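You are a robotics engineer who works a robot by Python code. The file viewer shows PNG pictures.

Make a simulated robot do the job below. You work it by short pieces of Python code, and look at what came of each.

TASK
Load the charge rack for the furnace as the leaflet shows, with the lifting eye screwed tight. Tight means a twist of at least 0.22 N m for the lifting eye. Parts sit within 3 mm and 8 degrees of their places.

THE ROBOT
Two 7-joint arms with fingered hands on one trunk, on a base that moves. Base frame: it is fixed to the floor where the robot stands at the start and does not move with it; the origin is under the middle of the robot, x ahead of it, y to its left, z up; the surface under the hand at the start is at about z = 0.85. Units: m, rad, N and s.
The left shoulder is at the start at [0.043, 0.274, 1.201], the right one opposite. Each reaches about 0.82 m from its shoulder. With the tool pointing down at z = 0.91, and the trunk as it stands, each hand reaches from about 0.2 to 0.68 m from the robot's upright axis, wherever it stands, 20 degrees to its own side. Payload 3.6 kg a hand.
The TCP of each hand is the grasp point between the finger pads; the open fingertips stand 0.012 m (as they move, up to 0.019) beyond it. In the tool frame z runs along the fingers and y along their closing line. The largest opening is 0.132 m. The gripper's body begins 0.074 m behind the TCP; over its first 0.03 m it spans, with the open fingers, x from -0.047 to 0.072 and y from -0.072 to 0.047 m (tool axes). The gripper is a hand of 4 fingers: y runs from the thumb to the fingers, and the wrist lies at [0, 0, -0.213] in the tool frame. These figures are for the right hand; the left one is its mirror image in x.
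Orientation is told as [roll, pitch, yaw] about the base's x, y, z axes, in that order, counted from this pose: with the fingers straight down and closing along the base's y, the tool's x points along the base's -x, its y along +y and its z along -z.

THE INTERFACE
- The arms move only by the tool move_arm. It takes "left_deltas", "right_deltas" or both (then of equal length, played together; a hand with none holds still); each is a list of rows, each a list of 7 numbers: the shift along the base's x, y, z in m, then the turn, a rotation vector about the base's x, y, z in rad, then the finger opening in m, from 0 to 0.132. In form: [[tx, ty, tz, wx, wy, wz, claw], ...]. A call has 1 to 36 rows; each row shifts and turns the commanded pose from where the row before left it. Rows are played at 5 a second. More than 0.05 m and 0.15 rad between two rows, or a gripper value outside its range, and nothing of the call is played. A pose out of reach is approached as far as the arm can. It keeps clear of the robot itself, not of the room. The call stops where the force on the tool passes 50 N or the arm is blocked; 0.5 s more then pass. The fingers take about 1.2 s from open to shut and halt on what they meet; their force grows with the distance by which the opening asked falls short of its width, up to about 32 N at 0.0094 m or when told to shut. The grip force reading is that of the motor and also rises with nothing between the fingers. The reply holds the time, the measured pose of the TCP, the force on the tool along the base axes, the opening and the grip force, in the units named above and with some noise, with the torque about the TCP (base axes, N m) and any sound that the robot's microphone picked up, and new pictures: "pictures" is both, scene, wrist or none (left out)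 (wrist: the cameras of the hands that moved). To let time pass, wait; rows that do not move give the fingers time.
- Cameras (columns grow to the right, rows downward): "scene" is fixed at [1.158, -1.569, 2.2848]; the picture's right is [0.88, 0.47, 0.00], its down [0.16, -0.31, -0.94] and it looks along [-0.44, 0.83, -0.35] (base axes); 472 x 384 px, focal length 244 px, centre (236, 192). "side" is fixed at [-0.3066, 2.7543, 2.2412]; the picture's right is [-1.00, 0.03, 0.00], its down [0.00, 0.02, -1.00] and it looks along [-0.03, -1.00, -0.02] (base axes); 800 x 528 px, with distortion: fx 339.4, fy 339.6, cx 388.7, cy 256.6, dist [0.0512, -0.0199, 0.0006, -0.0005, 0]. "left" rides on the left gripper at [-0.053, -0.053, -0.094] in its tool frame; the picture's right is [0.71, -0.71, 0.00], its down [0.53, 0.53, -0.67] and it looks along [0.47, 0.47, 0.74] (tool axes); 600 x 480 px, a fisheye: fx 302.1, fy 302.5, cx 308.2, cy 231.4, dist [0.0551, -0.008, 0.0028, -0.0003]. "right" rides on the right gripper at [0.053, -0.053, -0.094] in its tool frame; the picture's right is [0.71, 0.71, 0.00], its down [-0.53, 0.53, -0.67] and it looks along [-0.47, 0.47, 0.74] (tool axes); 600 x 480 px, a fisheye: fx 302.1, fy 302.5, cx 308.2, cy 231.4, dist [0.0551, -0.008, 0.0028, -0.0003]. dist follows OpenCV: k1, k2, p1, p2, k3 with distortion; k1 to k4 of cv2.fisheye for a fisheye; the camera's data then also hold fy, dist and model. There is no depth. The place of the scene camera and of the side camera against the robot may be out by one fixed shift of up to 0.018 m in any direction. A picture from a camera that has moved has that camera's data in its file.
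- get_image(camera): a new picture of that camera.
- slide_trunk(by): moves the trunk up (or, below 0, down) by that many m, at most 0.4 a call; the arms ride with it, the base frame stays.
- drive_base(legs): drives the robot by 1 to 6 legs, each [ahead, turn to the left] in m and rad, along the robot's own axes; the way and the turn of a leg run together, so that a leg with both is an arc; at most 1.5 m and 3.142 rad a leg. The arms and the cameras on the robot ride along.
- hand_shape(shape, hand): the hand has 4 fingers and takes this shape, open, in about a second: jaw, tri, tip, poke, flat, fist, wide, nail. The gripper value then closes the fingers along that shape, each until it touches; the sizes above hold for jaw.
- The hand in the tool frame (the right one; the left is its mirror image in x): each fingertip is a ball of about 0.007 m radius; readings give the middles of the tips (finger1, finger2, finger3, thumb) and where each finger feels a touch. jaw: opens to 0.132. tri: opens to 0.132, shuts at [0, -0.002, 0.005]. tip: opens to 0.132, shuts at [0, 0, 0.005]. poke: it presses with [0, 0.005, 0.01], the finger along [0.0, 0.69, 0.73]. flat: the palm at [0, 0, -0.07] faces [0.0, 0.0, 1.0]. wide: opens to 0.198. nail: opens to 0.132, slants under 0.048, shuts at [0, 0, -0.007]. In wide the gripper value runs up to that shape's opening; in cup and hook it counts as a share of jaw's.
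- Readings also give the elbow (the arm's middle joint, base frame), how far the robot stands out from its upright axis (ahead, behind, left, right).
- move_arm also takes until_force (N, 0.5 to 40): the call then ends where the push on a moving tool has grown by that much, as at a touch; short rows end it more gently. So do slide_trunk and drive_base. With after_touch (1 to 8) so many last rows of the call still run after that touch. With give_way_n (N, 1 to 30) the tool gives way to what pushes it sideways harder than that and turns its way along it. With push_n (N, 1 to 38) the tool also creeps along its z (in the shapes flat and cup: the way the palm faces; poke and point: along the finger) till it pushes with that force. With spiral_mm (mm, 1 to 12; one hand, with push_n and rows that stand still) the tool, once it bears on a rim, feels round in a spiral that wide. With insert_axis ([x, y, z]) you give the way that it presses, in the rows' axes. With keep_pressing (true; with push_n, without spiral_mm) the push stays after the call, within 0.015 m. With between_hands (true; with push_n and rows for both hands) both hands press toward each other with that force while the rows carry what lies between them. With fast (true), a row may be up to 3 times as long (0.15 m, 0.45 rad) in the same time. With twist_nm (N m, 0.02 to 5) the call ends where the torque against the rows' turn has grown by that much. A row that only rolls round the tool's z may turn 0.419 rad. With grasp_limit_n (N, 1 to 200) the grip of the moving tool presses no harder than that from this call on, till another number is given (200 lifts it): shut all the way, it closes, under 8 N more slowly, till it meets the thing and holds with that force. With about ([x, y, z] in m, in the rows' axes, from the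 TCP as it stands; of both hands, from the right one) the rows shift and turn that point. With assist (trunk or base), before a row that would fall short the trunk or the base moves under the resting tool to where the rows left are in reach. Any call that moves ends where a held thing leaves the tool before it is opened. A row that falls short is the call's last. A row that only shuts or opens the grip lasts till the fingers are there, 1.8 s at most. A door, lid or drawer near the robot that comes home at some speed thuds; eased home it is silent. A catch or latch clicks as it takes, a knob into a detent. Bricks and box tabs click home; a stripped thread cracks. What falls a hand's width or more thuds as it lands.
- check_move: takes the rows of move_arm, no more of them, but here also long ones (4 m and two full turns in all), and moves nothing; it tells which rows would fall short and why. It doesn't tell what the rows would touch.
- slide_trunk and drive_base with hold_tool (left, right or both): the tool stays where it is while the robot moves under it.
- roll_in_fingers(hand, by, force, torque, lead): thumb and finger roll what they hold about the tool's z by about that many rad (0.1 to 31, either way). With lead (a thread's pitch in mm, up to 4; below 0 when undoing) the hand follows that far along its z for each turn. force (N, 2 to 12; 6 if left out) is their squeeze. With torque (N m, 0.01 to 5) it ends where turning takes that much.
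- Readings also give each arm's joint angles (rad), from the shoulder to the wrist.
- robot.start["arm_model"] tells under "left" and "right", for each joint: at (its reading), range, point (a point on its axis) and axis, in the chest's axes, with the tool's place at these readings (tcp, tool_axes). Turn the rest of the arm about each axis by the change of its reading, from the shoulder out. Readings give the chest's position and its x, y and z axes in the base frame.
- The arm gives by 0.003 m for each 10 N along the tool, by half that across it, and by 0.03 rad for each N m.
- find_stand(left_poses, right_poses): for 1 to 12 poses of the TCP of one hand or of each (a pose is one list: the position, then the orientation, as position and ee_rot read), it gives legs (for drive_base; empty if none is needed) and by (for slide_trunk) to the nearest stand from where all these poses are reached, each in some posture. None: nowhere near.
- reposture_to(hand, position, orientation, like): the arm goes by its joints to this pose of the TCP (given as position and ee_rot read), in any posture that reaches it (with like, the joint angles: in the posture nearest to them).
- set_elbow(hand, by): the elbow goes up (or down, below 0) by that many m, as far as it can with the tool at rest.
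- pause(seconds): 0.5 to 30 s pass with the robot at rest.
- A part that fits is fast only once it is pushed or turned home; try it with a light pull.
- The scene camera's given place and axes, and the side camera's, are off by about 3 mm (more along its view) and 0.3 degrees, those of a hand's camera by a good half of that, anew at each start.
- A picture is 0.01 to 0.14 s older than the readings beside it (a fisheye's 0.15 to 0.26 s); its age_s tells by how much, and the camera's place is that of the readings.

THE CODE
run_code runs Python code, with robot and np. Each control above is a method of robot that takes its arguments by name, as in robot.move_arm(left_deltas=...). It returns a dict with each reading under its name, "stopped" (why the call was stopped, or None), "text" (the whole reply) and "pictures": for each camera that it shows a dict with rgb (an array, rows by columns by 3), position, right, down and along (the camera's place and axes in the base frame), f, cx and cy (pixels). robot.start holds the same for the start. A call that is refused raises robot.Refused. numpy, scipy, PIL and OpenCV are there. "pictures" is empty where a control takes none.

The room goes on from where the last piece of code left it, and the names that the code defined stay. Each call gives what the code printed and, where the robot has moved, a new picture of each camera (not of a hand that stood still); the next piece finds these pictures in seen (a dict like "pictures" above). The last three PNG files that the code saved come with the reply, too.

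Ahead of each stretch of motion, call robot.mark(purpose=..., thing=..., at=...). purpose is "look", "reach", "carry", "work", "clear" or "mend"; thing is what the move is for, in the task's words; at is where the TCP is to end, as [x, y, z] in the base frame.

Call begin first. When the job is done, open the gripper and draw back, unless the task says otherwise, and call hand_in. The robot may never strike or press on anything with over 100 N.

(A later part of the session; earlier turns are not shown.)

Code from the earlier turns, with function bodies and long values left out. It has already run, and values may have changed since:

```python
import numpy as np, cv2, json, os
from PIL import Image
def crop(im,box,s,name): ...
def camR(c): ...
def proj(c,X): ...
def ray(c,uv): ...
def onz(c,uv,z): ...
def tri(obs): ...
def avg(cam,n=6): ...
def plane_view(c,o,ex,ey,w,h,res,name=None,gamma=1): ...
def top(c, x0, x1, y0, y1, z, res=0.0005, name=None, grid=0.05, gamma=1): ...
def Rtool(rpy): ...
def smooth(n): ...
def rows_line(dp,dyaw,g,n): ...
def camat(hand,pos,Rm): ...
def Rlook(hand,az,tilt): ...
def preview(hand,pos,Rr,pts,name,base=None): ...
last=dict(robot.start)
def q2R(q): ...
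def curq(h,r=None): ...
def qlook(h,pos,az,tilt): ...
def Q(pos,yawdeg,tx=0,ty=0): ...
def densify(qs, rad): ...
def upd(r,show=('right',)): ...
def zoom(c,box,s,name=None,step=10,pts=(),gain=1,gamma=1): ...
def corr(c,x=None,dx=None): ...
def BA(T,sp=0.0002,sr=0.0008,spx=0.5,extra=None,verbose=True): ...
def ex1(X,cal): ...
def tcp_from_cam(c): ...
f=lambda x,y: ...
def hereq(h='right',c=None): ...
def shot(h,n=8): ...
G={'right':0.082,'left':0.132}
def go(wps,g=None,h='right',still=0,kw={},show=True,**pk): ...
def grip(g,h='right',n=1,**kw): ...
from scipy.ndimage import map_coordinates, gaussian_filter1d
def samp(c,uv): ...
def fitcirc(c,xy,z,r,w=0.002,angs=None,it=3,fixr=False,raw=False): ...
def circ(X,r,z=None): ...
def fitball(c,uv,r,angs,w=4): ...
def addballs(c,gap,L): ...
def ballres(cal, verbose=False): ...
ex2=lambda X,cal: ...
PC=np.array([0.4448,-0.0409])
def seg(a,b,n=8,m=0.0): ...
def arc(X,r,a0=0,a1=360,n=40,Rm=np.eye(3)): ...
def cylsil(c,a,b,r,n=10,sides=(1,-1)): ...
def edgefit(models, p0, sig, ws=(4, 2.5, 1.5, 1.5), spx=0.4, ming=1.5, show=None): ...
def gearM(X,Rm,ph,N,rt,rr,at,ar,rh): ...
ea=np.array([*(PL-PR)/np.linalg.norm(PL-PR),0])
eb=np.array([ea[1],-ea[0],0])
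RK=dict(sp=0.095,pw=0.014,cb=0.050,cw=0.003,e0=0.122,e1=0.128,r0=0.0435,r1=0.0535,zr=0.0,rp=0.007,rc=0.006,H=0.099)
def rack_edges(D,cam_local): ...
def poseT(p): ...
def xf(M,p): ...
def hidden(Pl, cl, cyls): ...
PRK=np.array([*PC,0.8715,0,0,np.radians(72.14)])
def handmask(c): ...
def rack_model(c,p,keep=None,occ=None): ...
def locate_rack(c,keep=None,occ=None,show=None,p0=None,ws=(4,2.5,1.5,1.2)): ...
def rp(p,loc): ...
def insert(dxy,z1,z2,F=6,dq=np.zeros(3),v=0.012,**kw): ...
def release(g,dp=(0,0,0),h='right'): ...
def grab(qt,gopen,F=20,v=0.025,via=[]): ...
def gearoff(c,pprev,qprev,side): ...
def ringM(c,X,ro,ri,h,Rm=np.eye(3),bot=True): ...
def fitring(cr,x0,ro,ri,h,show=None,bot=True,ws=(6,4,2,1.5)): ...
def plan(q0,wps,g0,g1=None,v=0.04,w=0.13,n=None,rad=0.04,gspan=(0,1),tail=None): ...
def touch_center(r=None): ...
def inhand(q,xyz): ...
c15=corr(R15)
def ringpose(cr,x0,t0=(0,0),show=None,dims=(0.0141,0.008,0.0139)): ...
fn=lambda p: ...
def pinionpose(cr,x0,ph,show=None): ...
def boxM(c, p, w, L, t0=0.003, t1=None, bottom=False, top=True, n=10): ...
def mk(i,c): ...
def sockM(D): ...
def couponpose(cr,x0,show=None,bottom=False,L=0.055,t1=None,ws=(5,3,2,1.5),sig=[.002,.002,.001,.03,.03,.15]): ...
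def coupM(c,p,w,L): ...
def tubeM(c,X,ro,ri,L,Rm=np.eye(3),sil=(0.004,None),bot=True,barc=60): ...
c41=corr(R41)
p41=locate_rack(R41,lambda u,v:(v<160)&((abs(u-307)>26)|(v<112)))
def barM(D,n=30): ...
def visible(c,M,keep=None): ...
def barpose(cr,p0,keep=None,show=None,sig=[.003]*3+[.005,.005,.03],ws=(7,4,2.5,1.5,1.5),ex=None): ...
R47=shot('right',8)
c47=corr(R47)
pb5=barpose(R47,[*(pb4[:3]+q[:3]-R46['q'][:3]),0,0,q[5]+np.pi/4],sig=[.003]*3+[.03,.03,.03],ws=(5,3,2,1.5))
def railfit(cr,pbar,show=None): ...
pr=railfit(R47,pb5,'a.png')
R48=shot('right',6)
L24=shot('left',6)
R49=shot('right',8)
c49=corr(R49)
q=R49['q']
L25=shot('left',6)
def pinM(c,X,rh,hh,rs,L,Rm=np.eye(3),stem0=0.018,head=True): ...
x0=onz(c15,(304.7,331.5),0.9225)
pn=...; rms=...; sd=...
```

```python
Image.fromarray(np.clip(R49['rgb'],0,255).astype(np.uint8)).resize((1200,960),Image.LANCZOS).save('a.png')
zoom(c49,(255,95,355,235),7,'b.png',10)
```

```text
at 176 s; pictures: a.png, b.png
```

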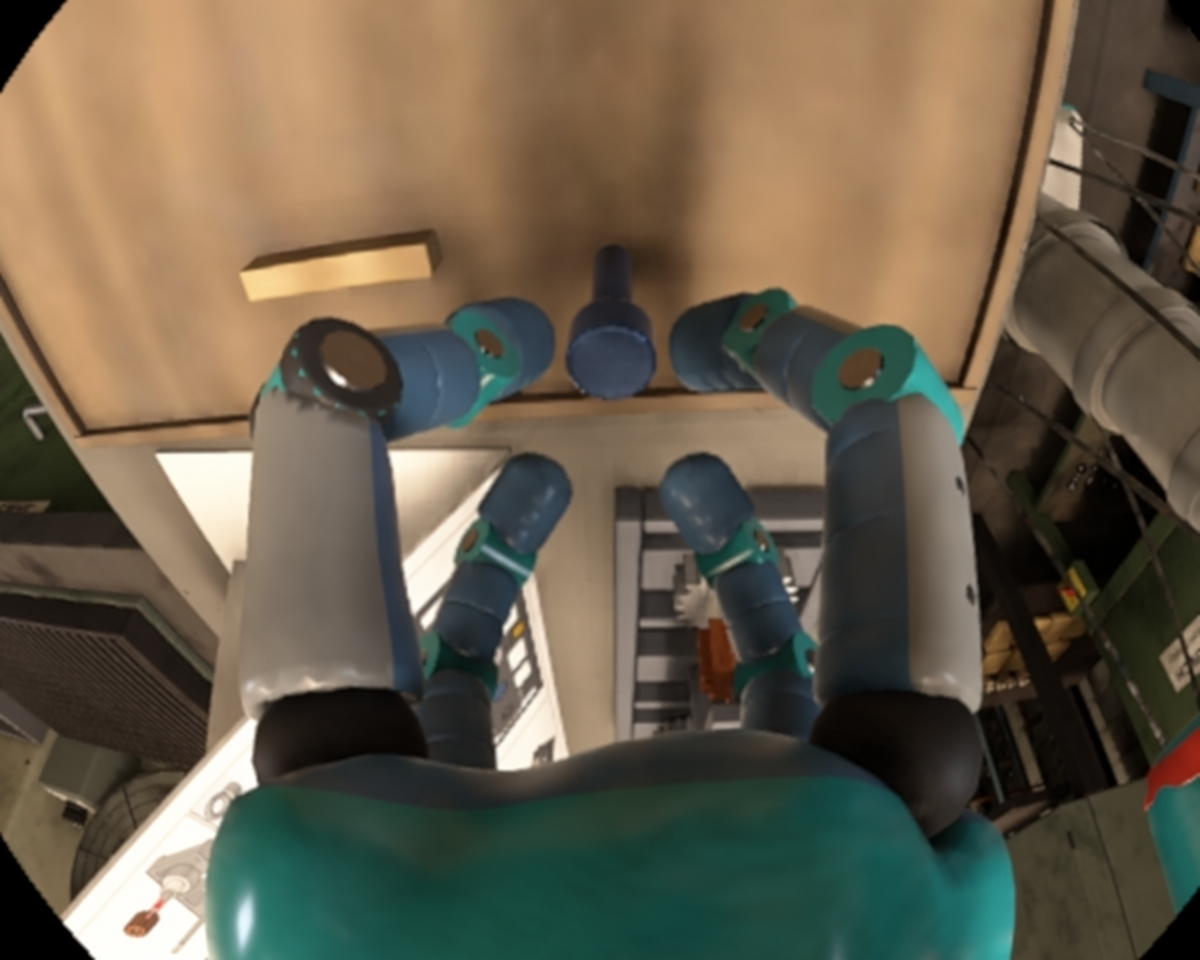

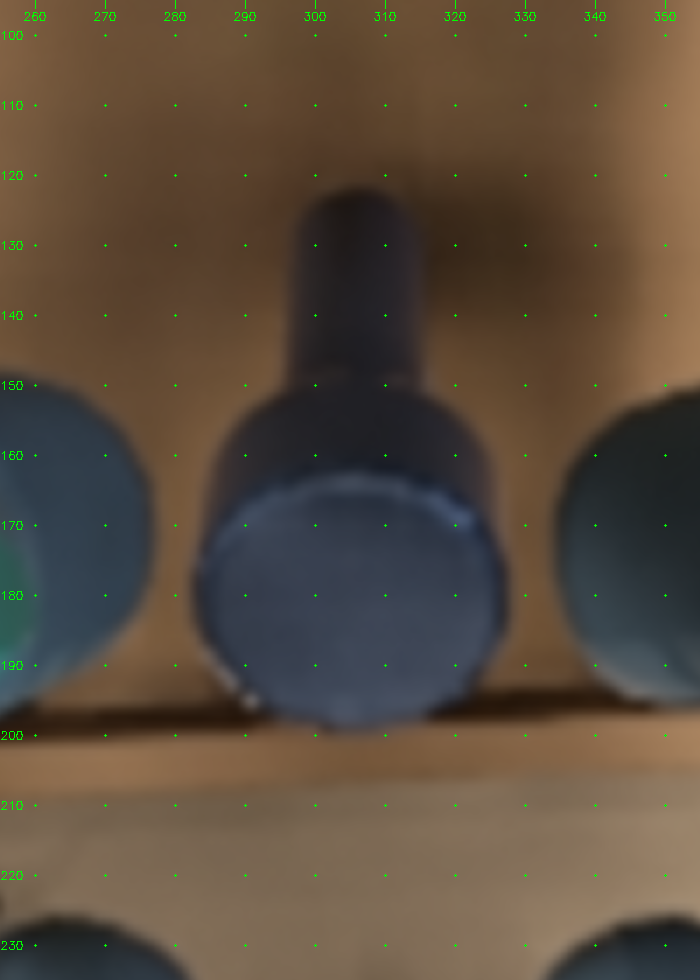

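```python
c=c49
def fn(p): return pinM(c,p[:3],p[3],p[4],p[5],p[2]-0.8556,stem0=0.016)
p,sd,rms=edgefit([(c,fn)],[0.4236,-0.2876,0.9205,0.0108,0.0134,0.0057],[.003,.003,.002,.0005,.001,.0003],ws=(4,2.5,1.5,1.5),show=['a.png'])
print(p,sd*1e3,rms)
print(c['q'],np.degrees(c['q'][5]))
s=avg('scene',4) if 'avg' in globals() else None
zoom(s,(130,110,330,260),5,'b.png',0)
```

```text
[ 0.424  -0.2862  0.9185  0.0108  0.0136  0.0057] [0.0628 0.1536 0.3059 0.0694 0.4249 0.072 ] 0.18527205417446457
[ 0.4218 -0.289   0.9513  0.0026 -0.0055  0.4749] 27.210758597479792
at 176 s; pictures: a.png, b.png
```

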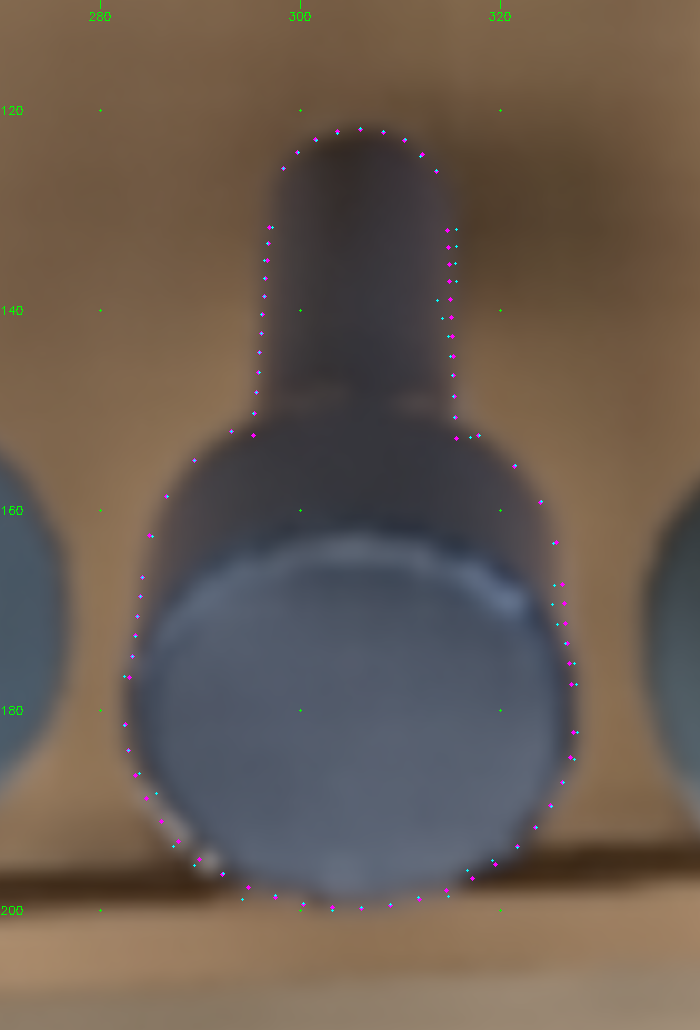

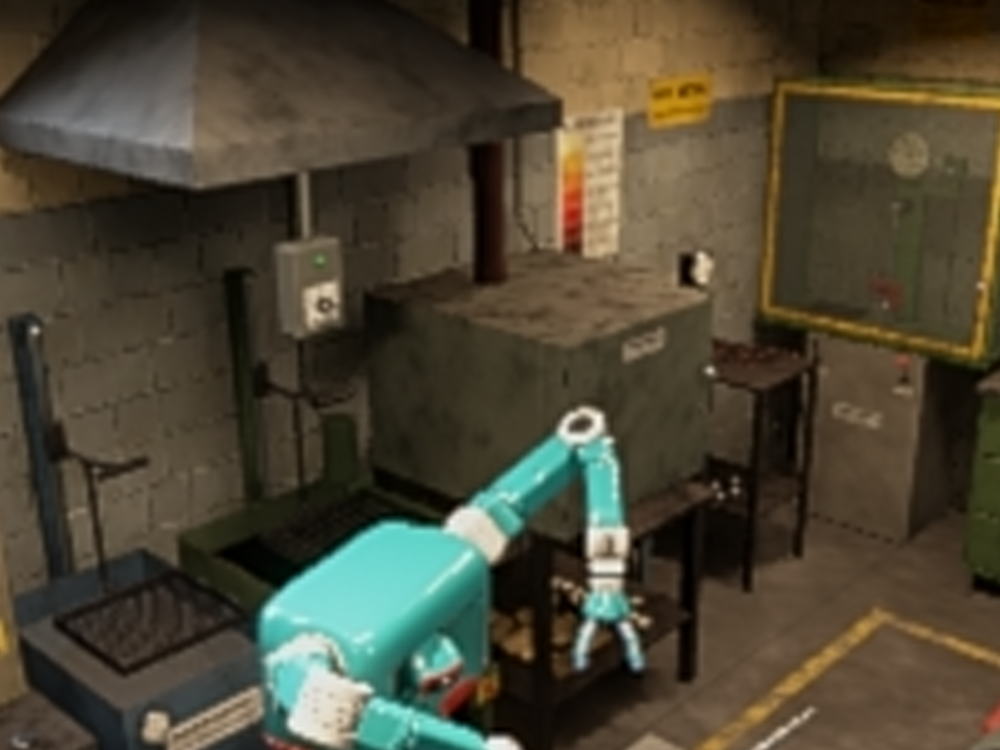

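```python
robot.mark(purpose='reach',thing='first blue pin',at=[0.4238,-0.2868,0.9185])
go([Q([0.4238,-0.2868,0.938],27),Q([0.4238,-0.2868,0.9185],27)],g=0.034,v=0.02,rad=0.01)
R50=shot('right'); c50=c=corr(R50)
def fn(p): return pinM(c,p[:3],0.0108,0.0136,0.0057,p[2]-0.8556,stem0=0.016)
def fn2(p):
    return np.vstack([pinM(c49,p[:3],0.0108,0.0136,0.0057,p[2]-0.8556,stem0=0.016)])
zoom(c,(245,100,365,280),6,'a.png',10,pts=[arc([0.4238,-0.2868,0.9195],0.0108)[:,:3],arc([0.4238,-0.2868,0.8556],0.0057)[:,:3]],gamma=0.75)
print(R50['q'])
```

```text
right p [ 0.422  -0.2871  0.9188] tilt [-0.001  0.003] yaw 26.8 F [0.4, -1.1, -0.5] T [-0.03, -0.01, 0.01] gap 0.0325 gf 0.0 | stop: None t 177.4
   n 4 cam-tcp [ 0.4229 -0.2867  0.917 ] err mm [-0.9  0.1 -1.5] tilt [-0.0025  0.002 ]
[ 0.4229 -0.2867  0.917  -0.0025  0.002   0.4673]
at 177 s; pictures: scene, right, side, a.png
```

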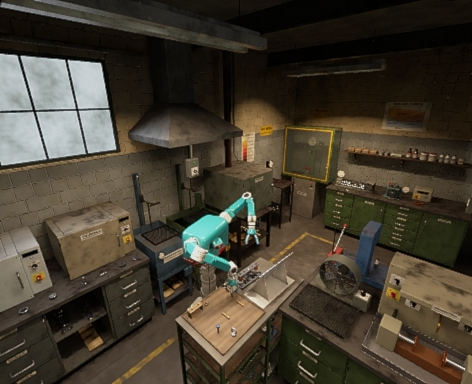

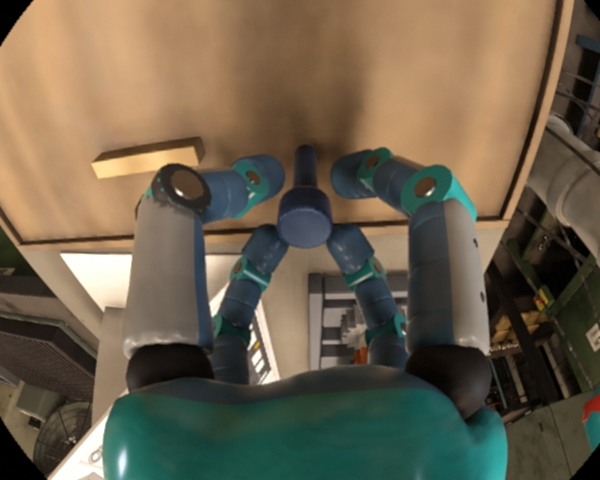

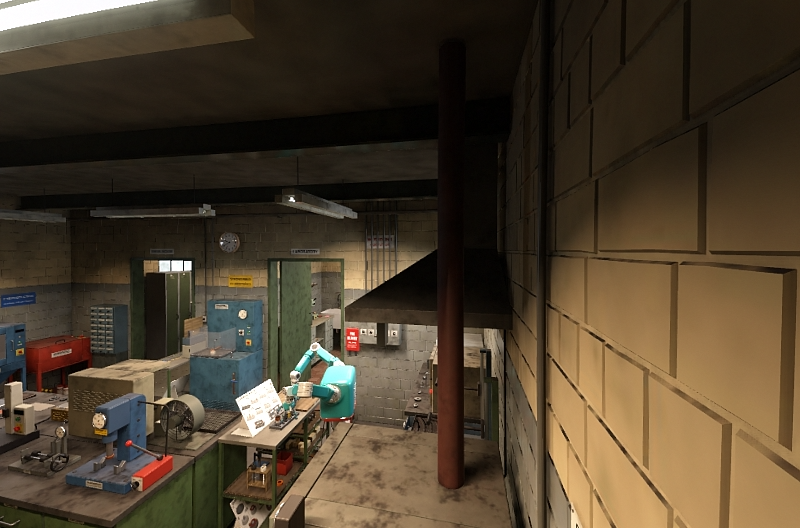

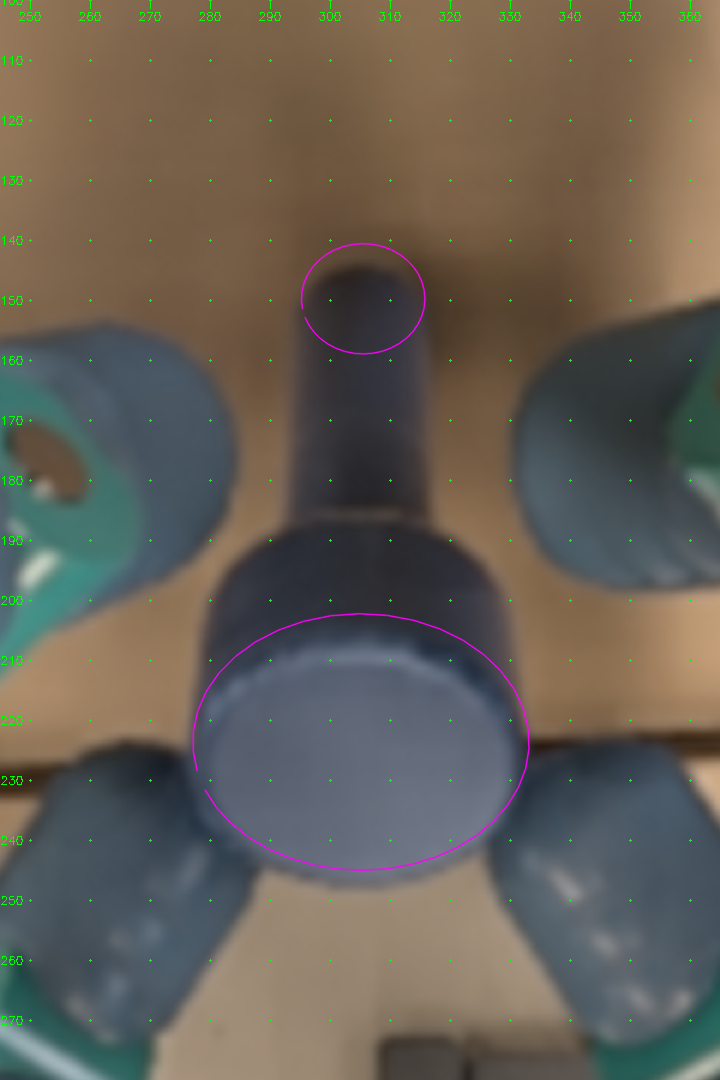

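```python
c=c50
def fn(p): 
    M=pinM(c,p[:3],0.0108,0.0136,0.0057,p[3],stem0=0.014)
    return M
p,sd,rms=edgefit([(c,fn)],[0.4243,-0.2853,0.9195,0.063],[.003,.003,.002,.003],ws=(4,2.5,1.5,1.5),show=['a.png'])
print(p,sd*1e3,rms,'rel',p[:3]-R50['q'][:3])
def fn(p): return pinM(c,p[:3],p[3],p[4],p[5],p[2]-0.8556,stem0=0.014)
p,sd,rms=edgefit([(c,fn)],[0.4243,-0.2853,0.9195,0.0108,0.0134,0.0057],[.003,.003,.002,.0005,.001,.0003],ws=(4,2.5,1.5,1.5),show=['b.png'])
print(p,sd*1e3,rms,'rel',p[:3]-R50['q'][:3])
print(last['right_fingertips'])
# fingertip overlay
tips=[inhand(R50['q'],t) for t in last['right_fingertips']]
pts=[]
for t in tips:
    v=t-c['position']; v/=np.linalg.norm(v); a=np.cross(v,[0,0,1.]); a/=np.linalg.norm(a); b=np.cross(v,a)
    th=np.linspace(0,2*np.pi,40)[:,None]; pts.append(t+0.0068*(np.cos(th)*a+np.sin(th)*b))
zoom(c,(225,130,390,290),6,'c.png',10,pts=pts,gamma=0.75)
```

```text
[ 0.4245 -0.2857  0.9201  0.0627] [0.0853 0.21   0.2549 0.3338] 0.2110654302666639 rel [0.0016 0.0011 0.0031]
[ 0.4247 -0.285   0.9192  0.011   0.0134  0.0056] [0.0527 0.1298 0.1866 0.0512 0.268  0.0604] 0.19683002181147924 rel [0.0018 0.0017 0.0022]
[[0.0231, -0.001, 0.0049], [-0.0001, 0.0232, 0.0049], [-0.024, -0.0001, 0.0051], [-0.0004, -0.023, 0.0062]]
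at 177 s; pictures: a.png, b.png, c.png
```

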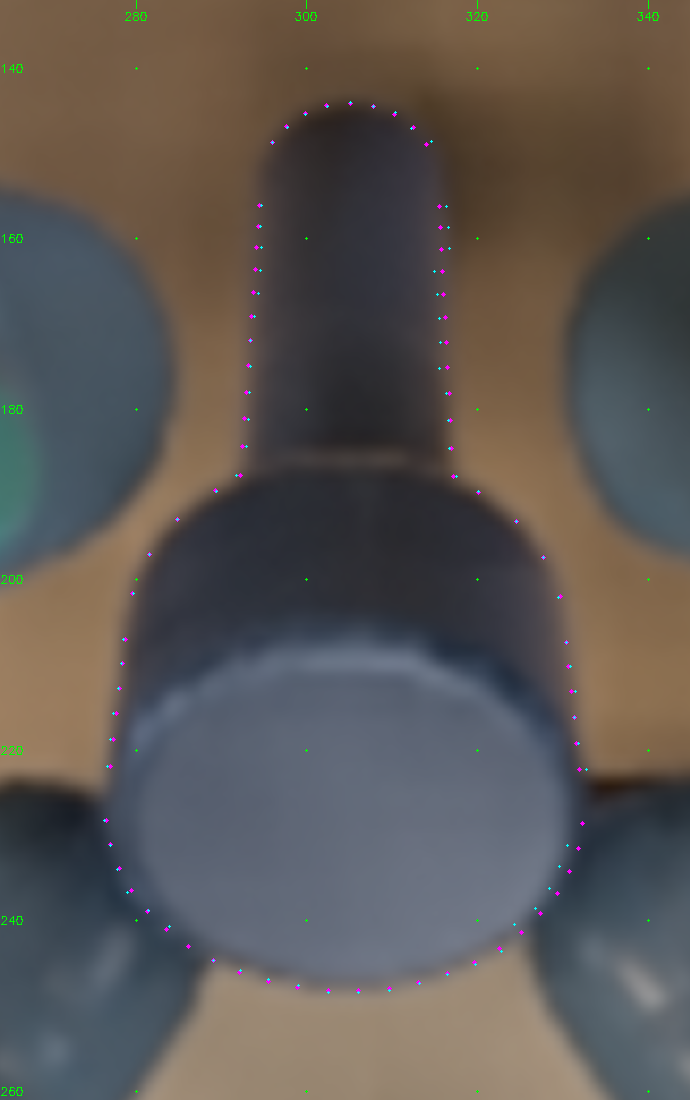

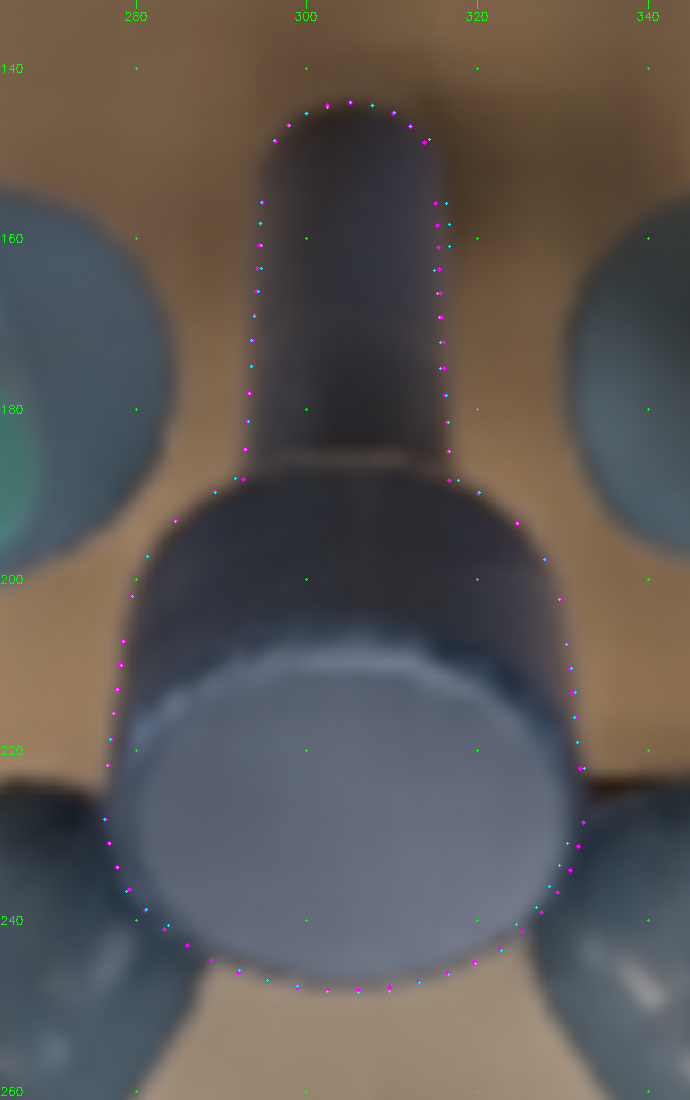

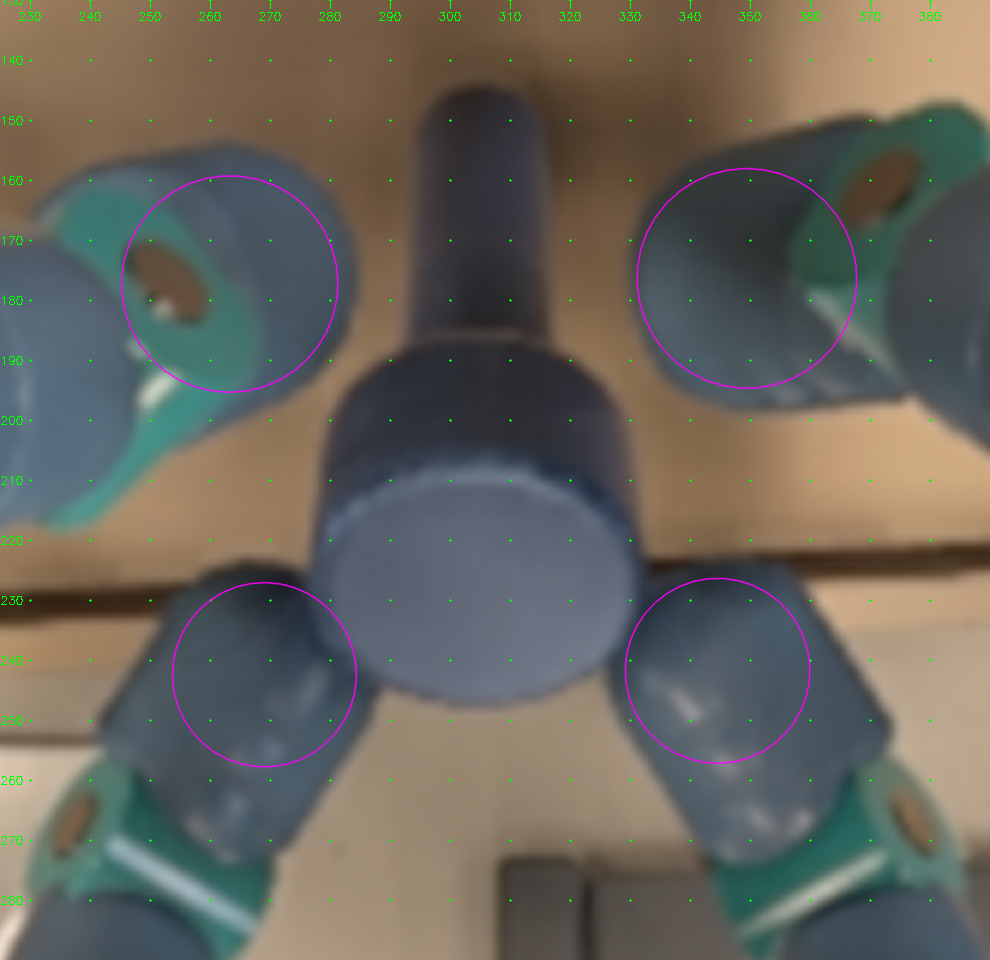

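```python
rows=[[0.0017,0.0014,0.0010,0,0,0,0.030],[0,0,0,0,0,0,0.030],[0,0,0,0,0,0,0.0]]
r=upd(robot.move_arm(right_deltas=rows,grasp_limit_n=12)); G['right']=0.0
print(r['right_fingertips'],r.get('right_touch'))
R51=shot('right'); c51=c=corr(R51); print(R51['q'])
zoom(c,(245,110,365,280),6,'a.png',10,gamma=0.75)
```

```text
right p [ 0.4235 -0.2858  0.9209] tilt [-0.001  0.003] yaw 26.8 F [-0.5, 0.1, -0.2] T [0.0, 0.04, 0.0] gap 0.0173 gf 12.1 | stop: None t 178.9
[[0.0158, -0.0003, 0.0048], [-0.0003, 0.0161, 0.0064], [-0.015, -0.0014, 0.0046], [-0.0001, -0.0151, 0.0057]] [[0.0111, 0.0001, 0.006], [-0.0002, 0.0107, 0.0053], [-0.0117, 0.0, 0.0051], [-0.0006, -0.01, 0.0052]]
[ 0.4254 -0.2867  0.9185 -0.001   0.0018  0.4649]
at 179 s; pictures: scene, right, side, a.png
```

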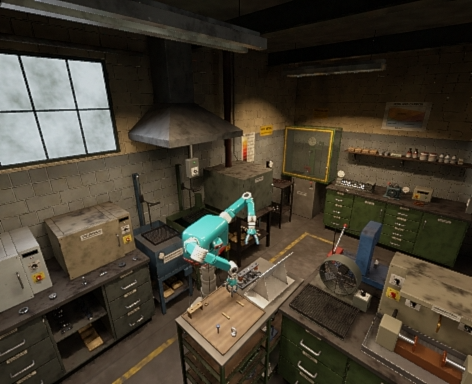

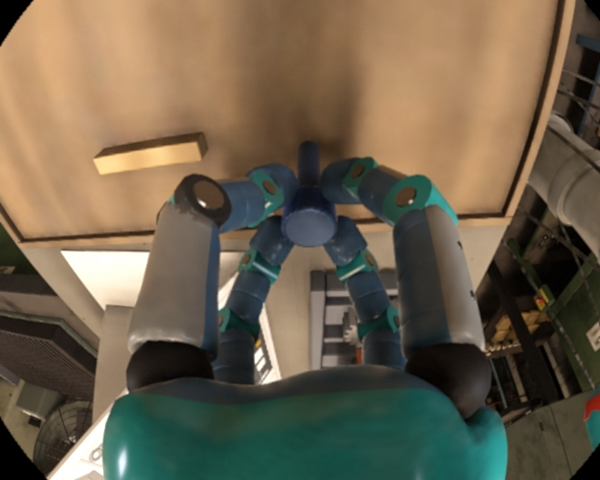

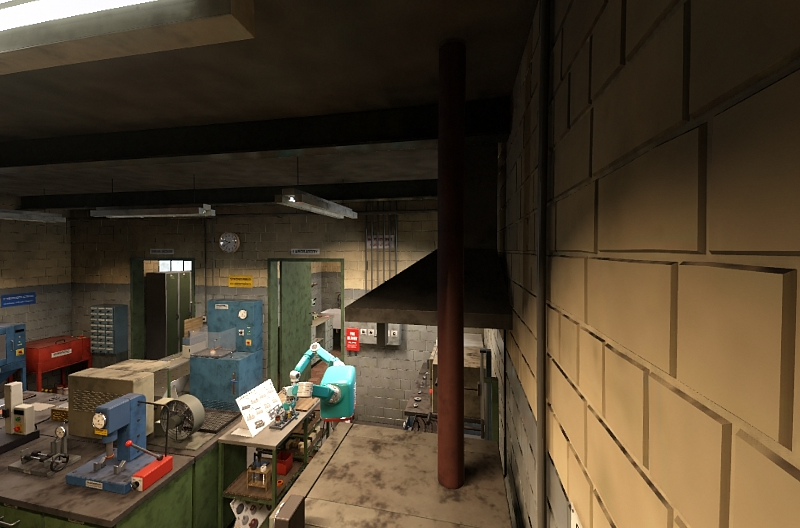

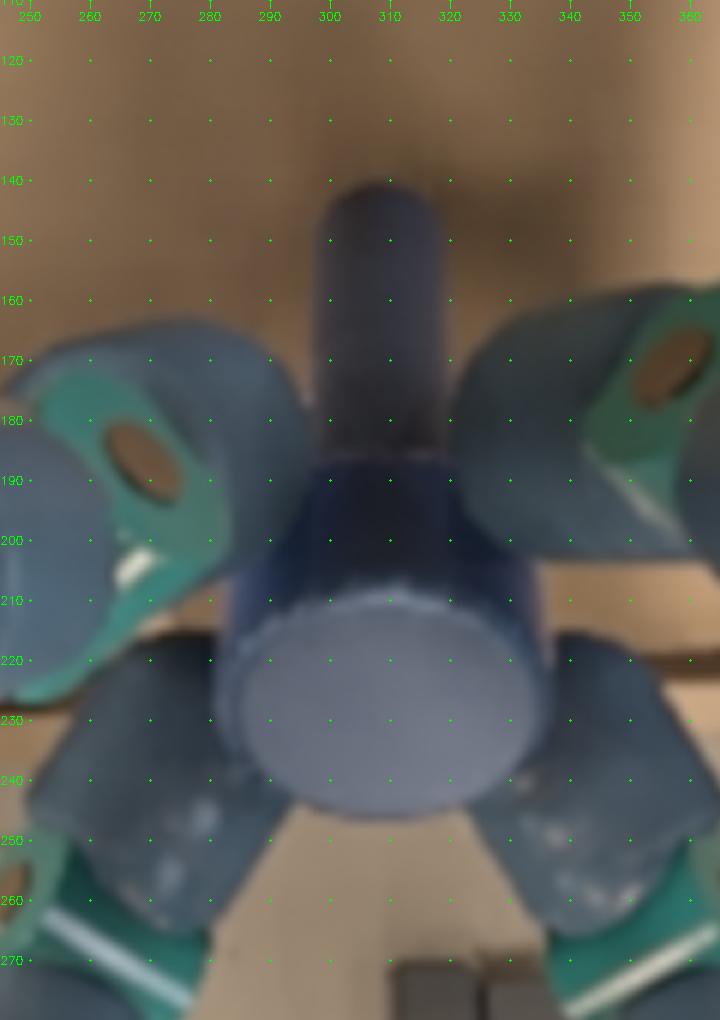

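```python
H1=np.array(PC[:2])+0.05*np.array(ea[:2]); H2=np.array(PC[:2])-0.05*np.array(ea[:2]); print(H1,H2)
robot.mark(purpose='carry',thing='first blue pin',at=[float(H1[0]),float(H1[1]),0.968])
q=hereq()
go([Q([q[0],q[1],0.985],27),Q([0.42,-0.20,1.052],27),Q([H1[0],H1[1],1.052],27),Q([H1[0],H1[1],1.025],27)],v=0.04,rad=0.03)
R52=shot('right'); c52=c=corr(R52); print(R52['q'],last['right_touch'])
L26=shot('left')
zoom(c,(225,70,395,260),6,'a.png',10,gamma=0.75)
zoom(L26,(230,160,360,290),8,'b.png',10,gamma=0.75)
```

```text
[0.4601 0.0067] [ 0.4295 -0.0885]
right p [0.4607 0.0106 1.0256] tilt [ 0.    -0.002] yaw 27.2 F [0.0, -0.4, -0.9] T [0.0, 0.02, 0.02] gap 0.0184 gf 11.9 | stop: None t 182.1
   n 14 cam-tcp [0.4615 0.0102 1.0243] err mm [ 1.3  3.5 -0.7] tilt [ 0.0004 -0.0008]
[ 0.4615  0.0102  1.0243  0.0004 -0.0008  0.474 ] [[0.0113, 0.0002, 0.0052], [0.0002, 0.011, 0.005], [-0.0117, -0.0007, 0.0053], [0.0004, -0.0105, 0.0055]]
at 182 s; pictures: scene, right, side, a.png, b.png
```

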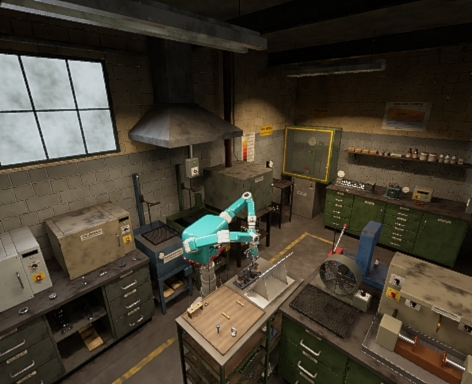

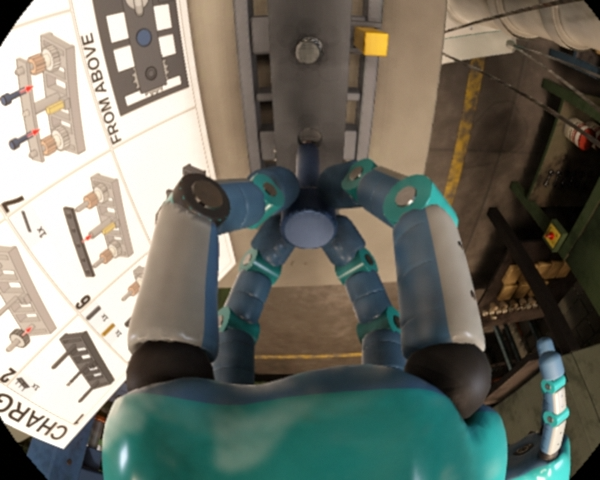

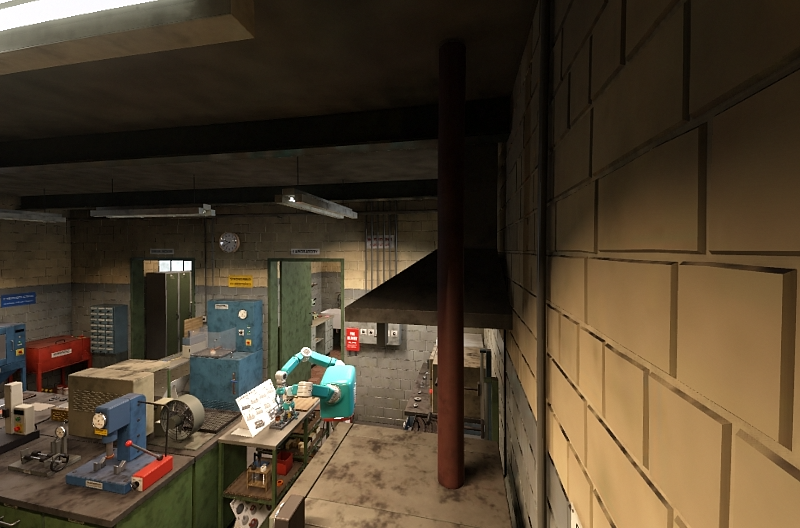

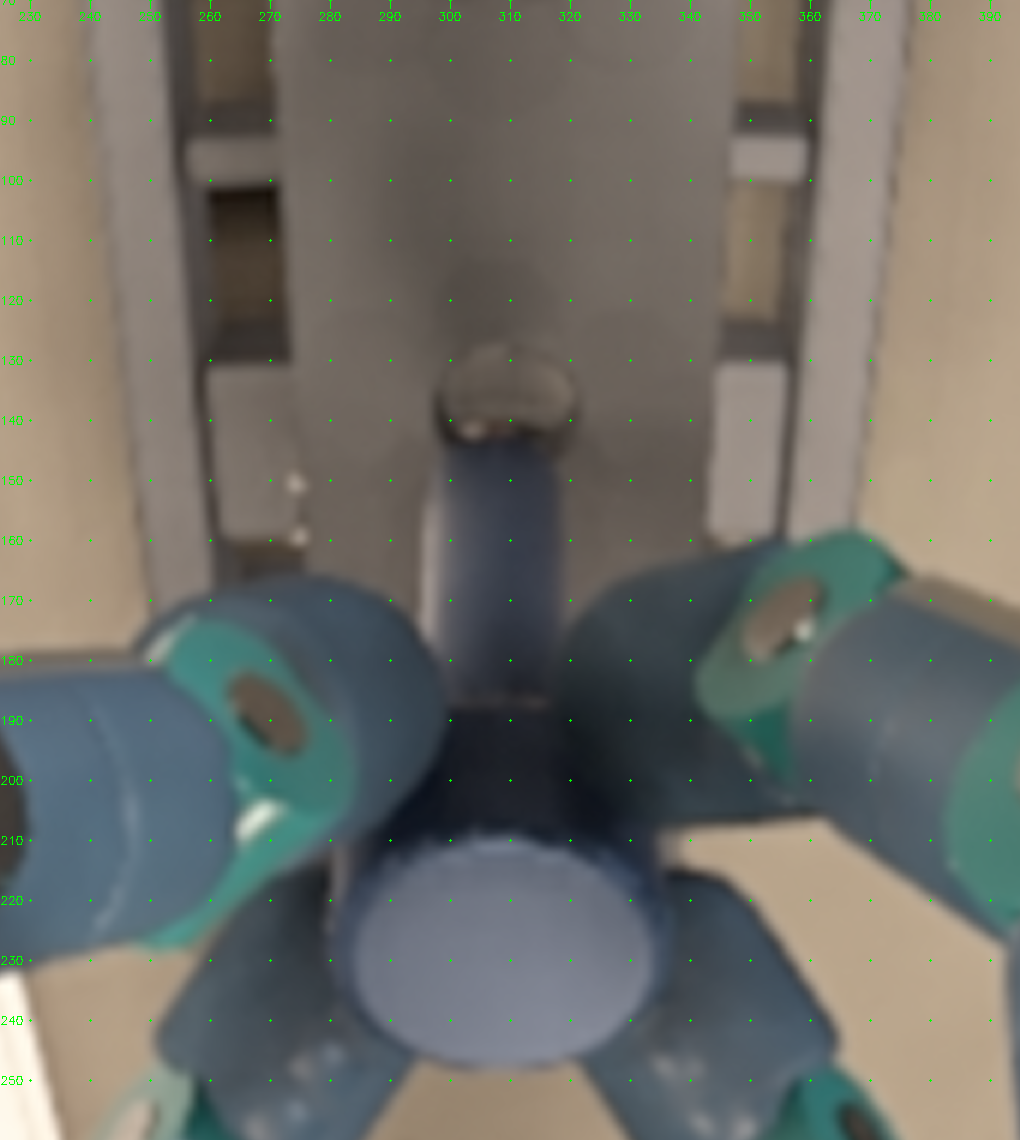

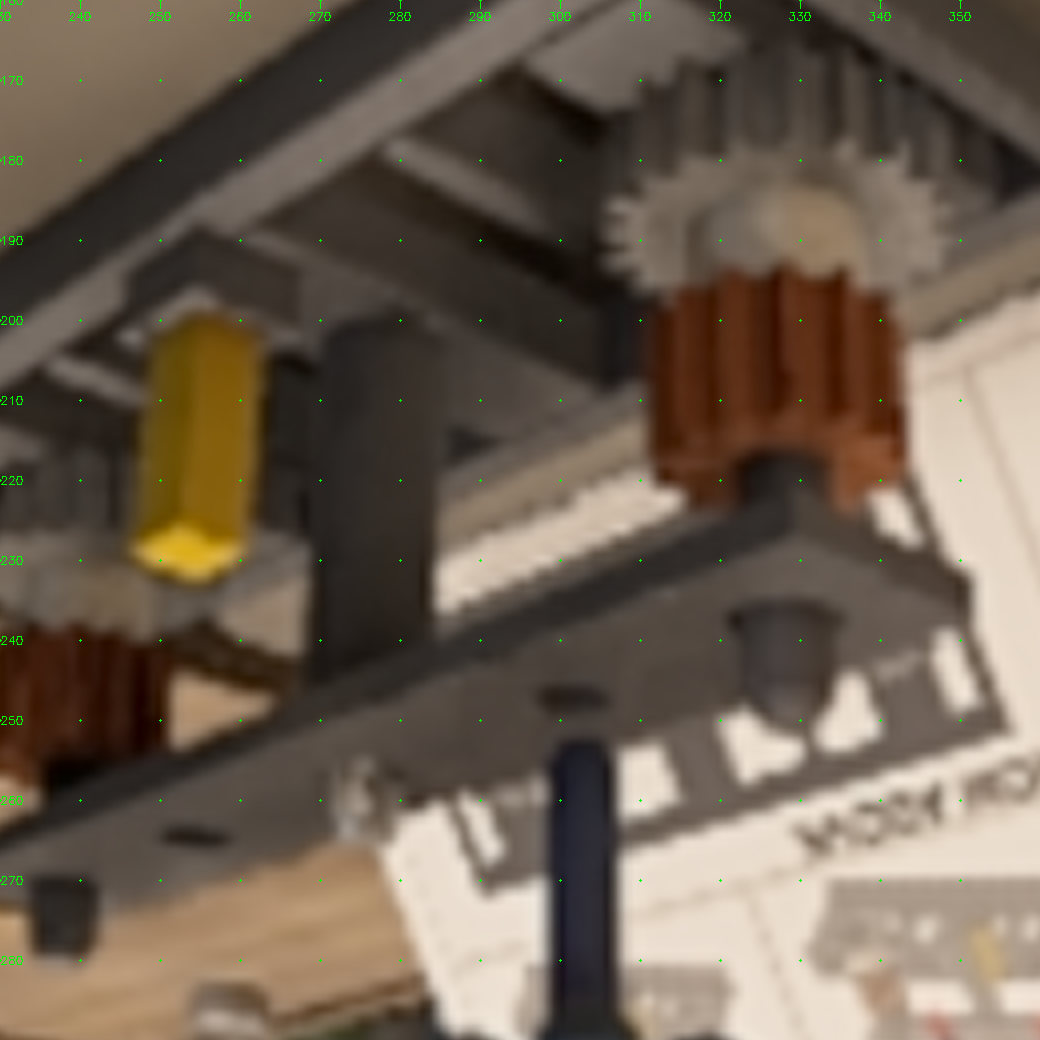

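```python
cl=corr(L26)
def measure_pin(cr,L,Hxy,show=True,ztop=0.955):
    c=corr(cr); q=cr['q']; cl=corr(L)
    # hole in right camera
    def fh(p): 
        X=np.array([p[0],p[1],ztop]); v=c['position']-X; a=np.degrees(np.arctan2(v[1],v[0]))
        return arc(X,p[2],a-110,a+110,30)
    ph,sd,rms=edgefit([(c,fh)],[*Hxy,0.0068],[.003,.003,.0003],ws=(3,2,1.5,1.5),ming=0.7,show=['a.png' if show else None])
    print('hole R',ph,sd*1e3,rms)
    return ph
ph=measure_pin(R52,L26,H1)
c=c52
def prof(c,v0,v1,u0,u1):
    us=np.arange(u0,u1,0.1); I=np.mean([samp(c,np.stack([us,np.full_like(us,v)],-1)) for v in np.arange(v0,v1+0.01,0.5)],0); return us,I
import matplotlib
matplotlib.use('Agg')
import matplotlib.pyplot as plt
fig,ax=plt.subplots(2,2,figsize=(13,9))
for a,(cc,v0,v1,u0,u1) in zip(ax.ravel(),[(c,137,139,290,330),(c,152,156,290,330),(cl,247,248,290,315),(cl,257,260,290,315)]):
    us,I=prof(cc,v0,v1,u0,u1); a.plot(us,I); a.grid(); a.set_title(str((v0,v1)))
fig.savefig('b.png')
```

```text
hole R [0.4598 0.0073 0.0066] [0.0796 0.1583 0.092 ] 0.18983462470441106
Traceback (most recent call last):
  File "code88", line 15, in <module>
    import matplotlib
ModuleNotFoundError: No module named 'matplotlib'
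at 182 s; pictures: a.png
```

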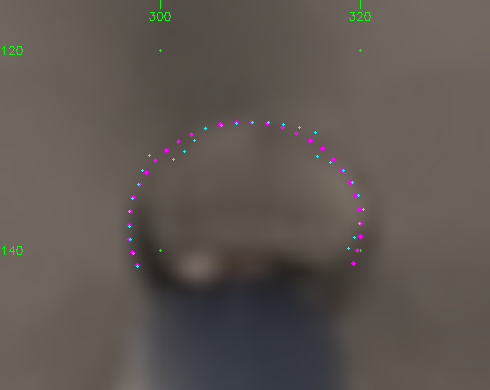

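```python
def edges(c,v0,v1,u0,u1,thr=1.0):
    us,I=prof(c,v0,v1,u0,u1); g=np.linalg.norm(gaussian_filter1d(I,5,axis=0,order=1),axis=-1)*10
    k=[i for i in range(1,len(g)-1) if g[i]>g[i-1] and g[i]>=g[i+1] and g[i]>thr]
    return [(round(float(us[i]),1),round(float(g[i]),1)) for i in k]
c=c52
for v in(100,115,137,150,155): print('R',v,edges(c,v-1,v+1,262,355,1.5))
for v in(246.5,247.5,248.5,256,260,270,280): print('L',v,edges(cl,v-0.3,v+0.3,292,313,1.5))
for v in(100,115,137,150,155): print('R51',v,edges(c51,v-1,v+1,290,325,1.5))
X=np.array([*H1,0.955]); print('hole pred',proj(c,X),proj(cl,X))
X=R52['q'][:3]+[0,0,-0.061]; print('tip pred',proj(c,X),proj(cl,X))
zoom(c,(285,115,335,175),16,'a.png',10,gain=1.8,gamma=1,pts=[arc([*H1,0.955],0.0068)[:,:3],arc(X,0.0057)[:,:3]])
zoom(cl,(285,238,320,295),16,'b.png',10,gain=1.8,gamma=1,pts=[arc([*H1,0.955],0.0068)[:,:3],arc(X,0.0057)[:,:3]])
```

```text
R 100 [(264.2, 3.5), (266.6, 3.2), (268.8, 2.8), (271.9, 23.8), (274.8, 1.6), (280.5, 2.1), (283.7, 2.7), (288.4, 2.9), (292.3, 1.7), (302.6, 2.3), (306.7, 2.1), (308.5, 1.9), (313.8, 1.7), (320.7, 2.4), (345.1, 2.9), (347.2, 12.0), (351.4, 1.7)]
R 115 [(269.9, 1.6), (272.7, 30.0), (281.9, 2.8), (288.5, 2.7), (291.7, 2.7), (293.2, 2.5), (296.4, 2.0), (299.6, 2.8), (305.5, 1.6), (308.5, 2.1), (314.0, 4.5), (318.8, 2.5), (324.5, 1.5), (344.2, 3.6), (346.4, 15.0), (349.1, 5.4), (354.2, 13.0)]
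R 137 [(263.5, 1.6), (266.8, 2.7), (271.2, 1.5), (274.5, 3.0), (296.8, 25.0), (299.4, 12.4), (301.7, 2.5), (303.9, 3.3), (311.2, 2.0), (314.6, 5.0), (317.2, 5.4), (320.1, 10.1), (322.4, 10.1), (344.2, 33.0), (354.3, 11.0)]
R 150 [(262.7, 6.0), (266.4, 2.0), (270.1, 3.9), (272.9, 27.4), (275.4, 31.4), (286.4, 2.1), (293.9, 2.4), (296.4, 8.6), (299.1, 16.0), (318.0, 12.7), (343.2, 39.9), (354.2, 38.6)]
R 155 [(262.7, 12.6), (268.3, 2.7), (269.9, 2.2), (274.4, 16.7), (276.7, 4.8), (290.3, 3.6), (295.5, 24.8), (298.8, 19.4), (303.3, 6.3), (308.5, 3.1), (318.4, 13.7), (325.2, 2.3), (343.1, 42.2), (350.0, 1.5), (354.0, 41.8)]
L 246.5 [(297.4, 14.0), (305.7, 11.8), (309.7, 2.8)]
L 247.5 [(297.3, 17.1), (302.4, 3.1), (306.2, 15.5), (309.7, 2.7)]
L 248.5 [(294.5, 1.9), (297.6, 15.3), (302.4, 4.1), (306.2, 11.9), (309.6, 1.9)]
L 256 [(295.7, 7.7), (298.4, 30.9), (301.0, 5.2), (304.5, 2.6), (307.4, 136.9), (312.3, 44.1)]
L 260 [(292.8, 19.2), (295.1, 10.6), (296.4, 12.3), (298.5, 76.6), (301.0, 7.3), (304.7, 3.4), (307.4, 140.7), (311.9, 23.2)]
L 270 [(295.7, 34.1), (298.4, 89.6), (301.1, 5.6), (304.7, 3.6), (307.4, 140.5), (310.8, 3.0)]
L 280 [(293.6, 3.1), (298.4, 120.8), (301.1, 5.8), (304.8, 3.2), (307.4, 121.2), (311.5, 2.2)]
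R51 100 [(308.1, 1.9), (311.3, 1.7)]
R51 115 [(308.3, 3.0), (312.6, 2.4)]
R51 137 [(293.5, 3.1), (297.5, 3.3), (306.4, 1.6), (315.5, 2.1), (320.2, 3.6)]
R51 150 [(292.0, 2.4), (297.6, 10.6), (307.5, 2.3), (310.7, 2.0), (312.2, 1.9), (319.0, 6.8)]
R51 155 [(292.6, 1.5), (297.6, 10.8), (307.7, 1.6), (310.8, 1.7), (319.0, 8.3)]
hole pred [307.5576 137.0517] [301.986 246.477]
tip pred [307.2457 149.4317] [304.1732 252.0202]
at 182 s; pictures: a.png, b.png
```

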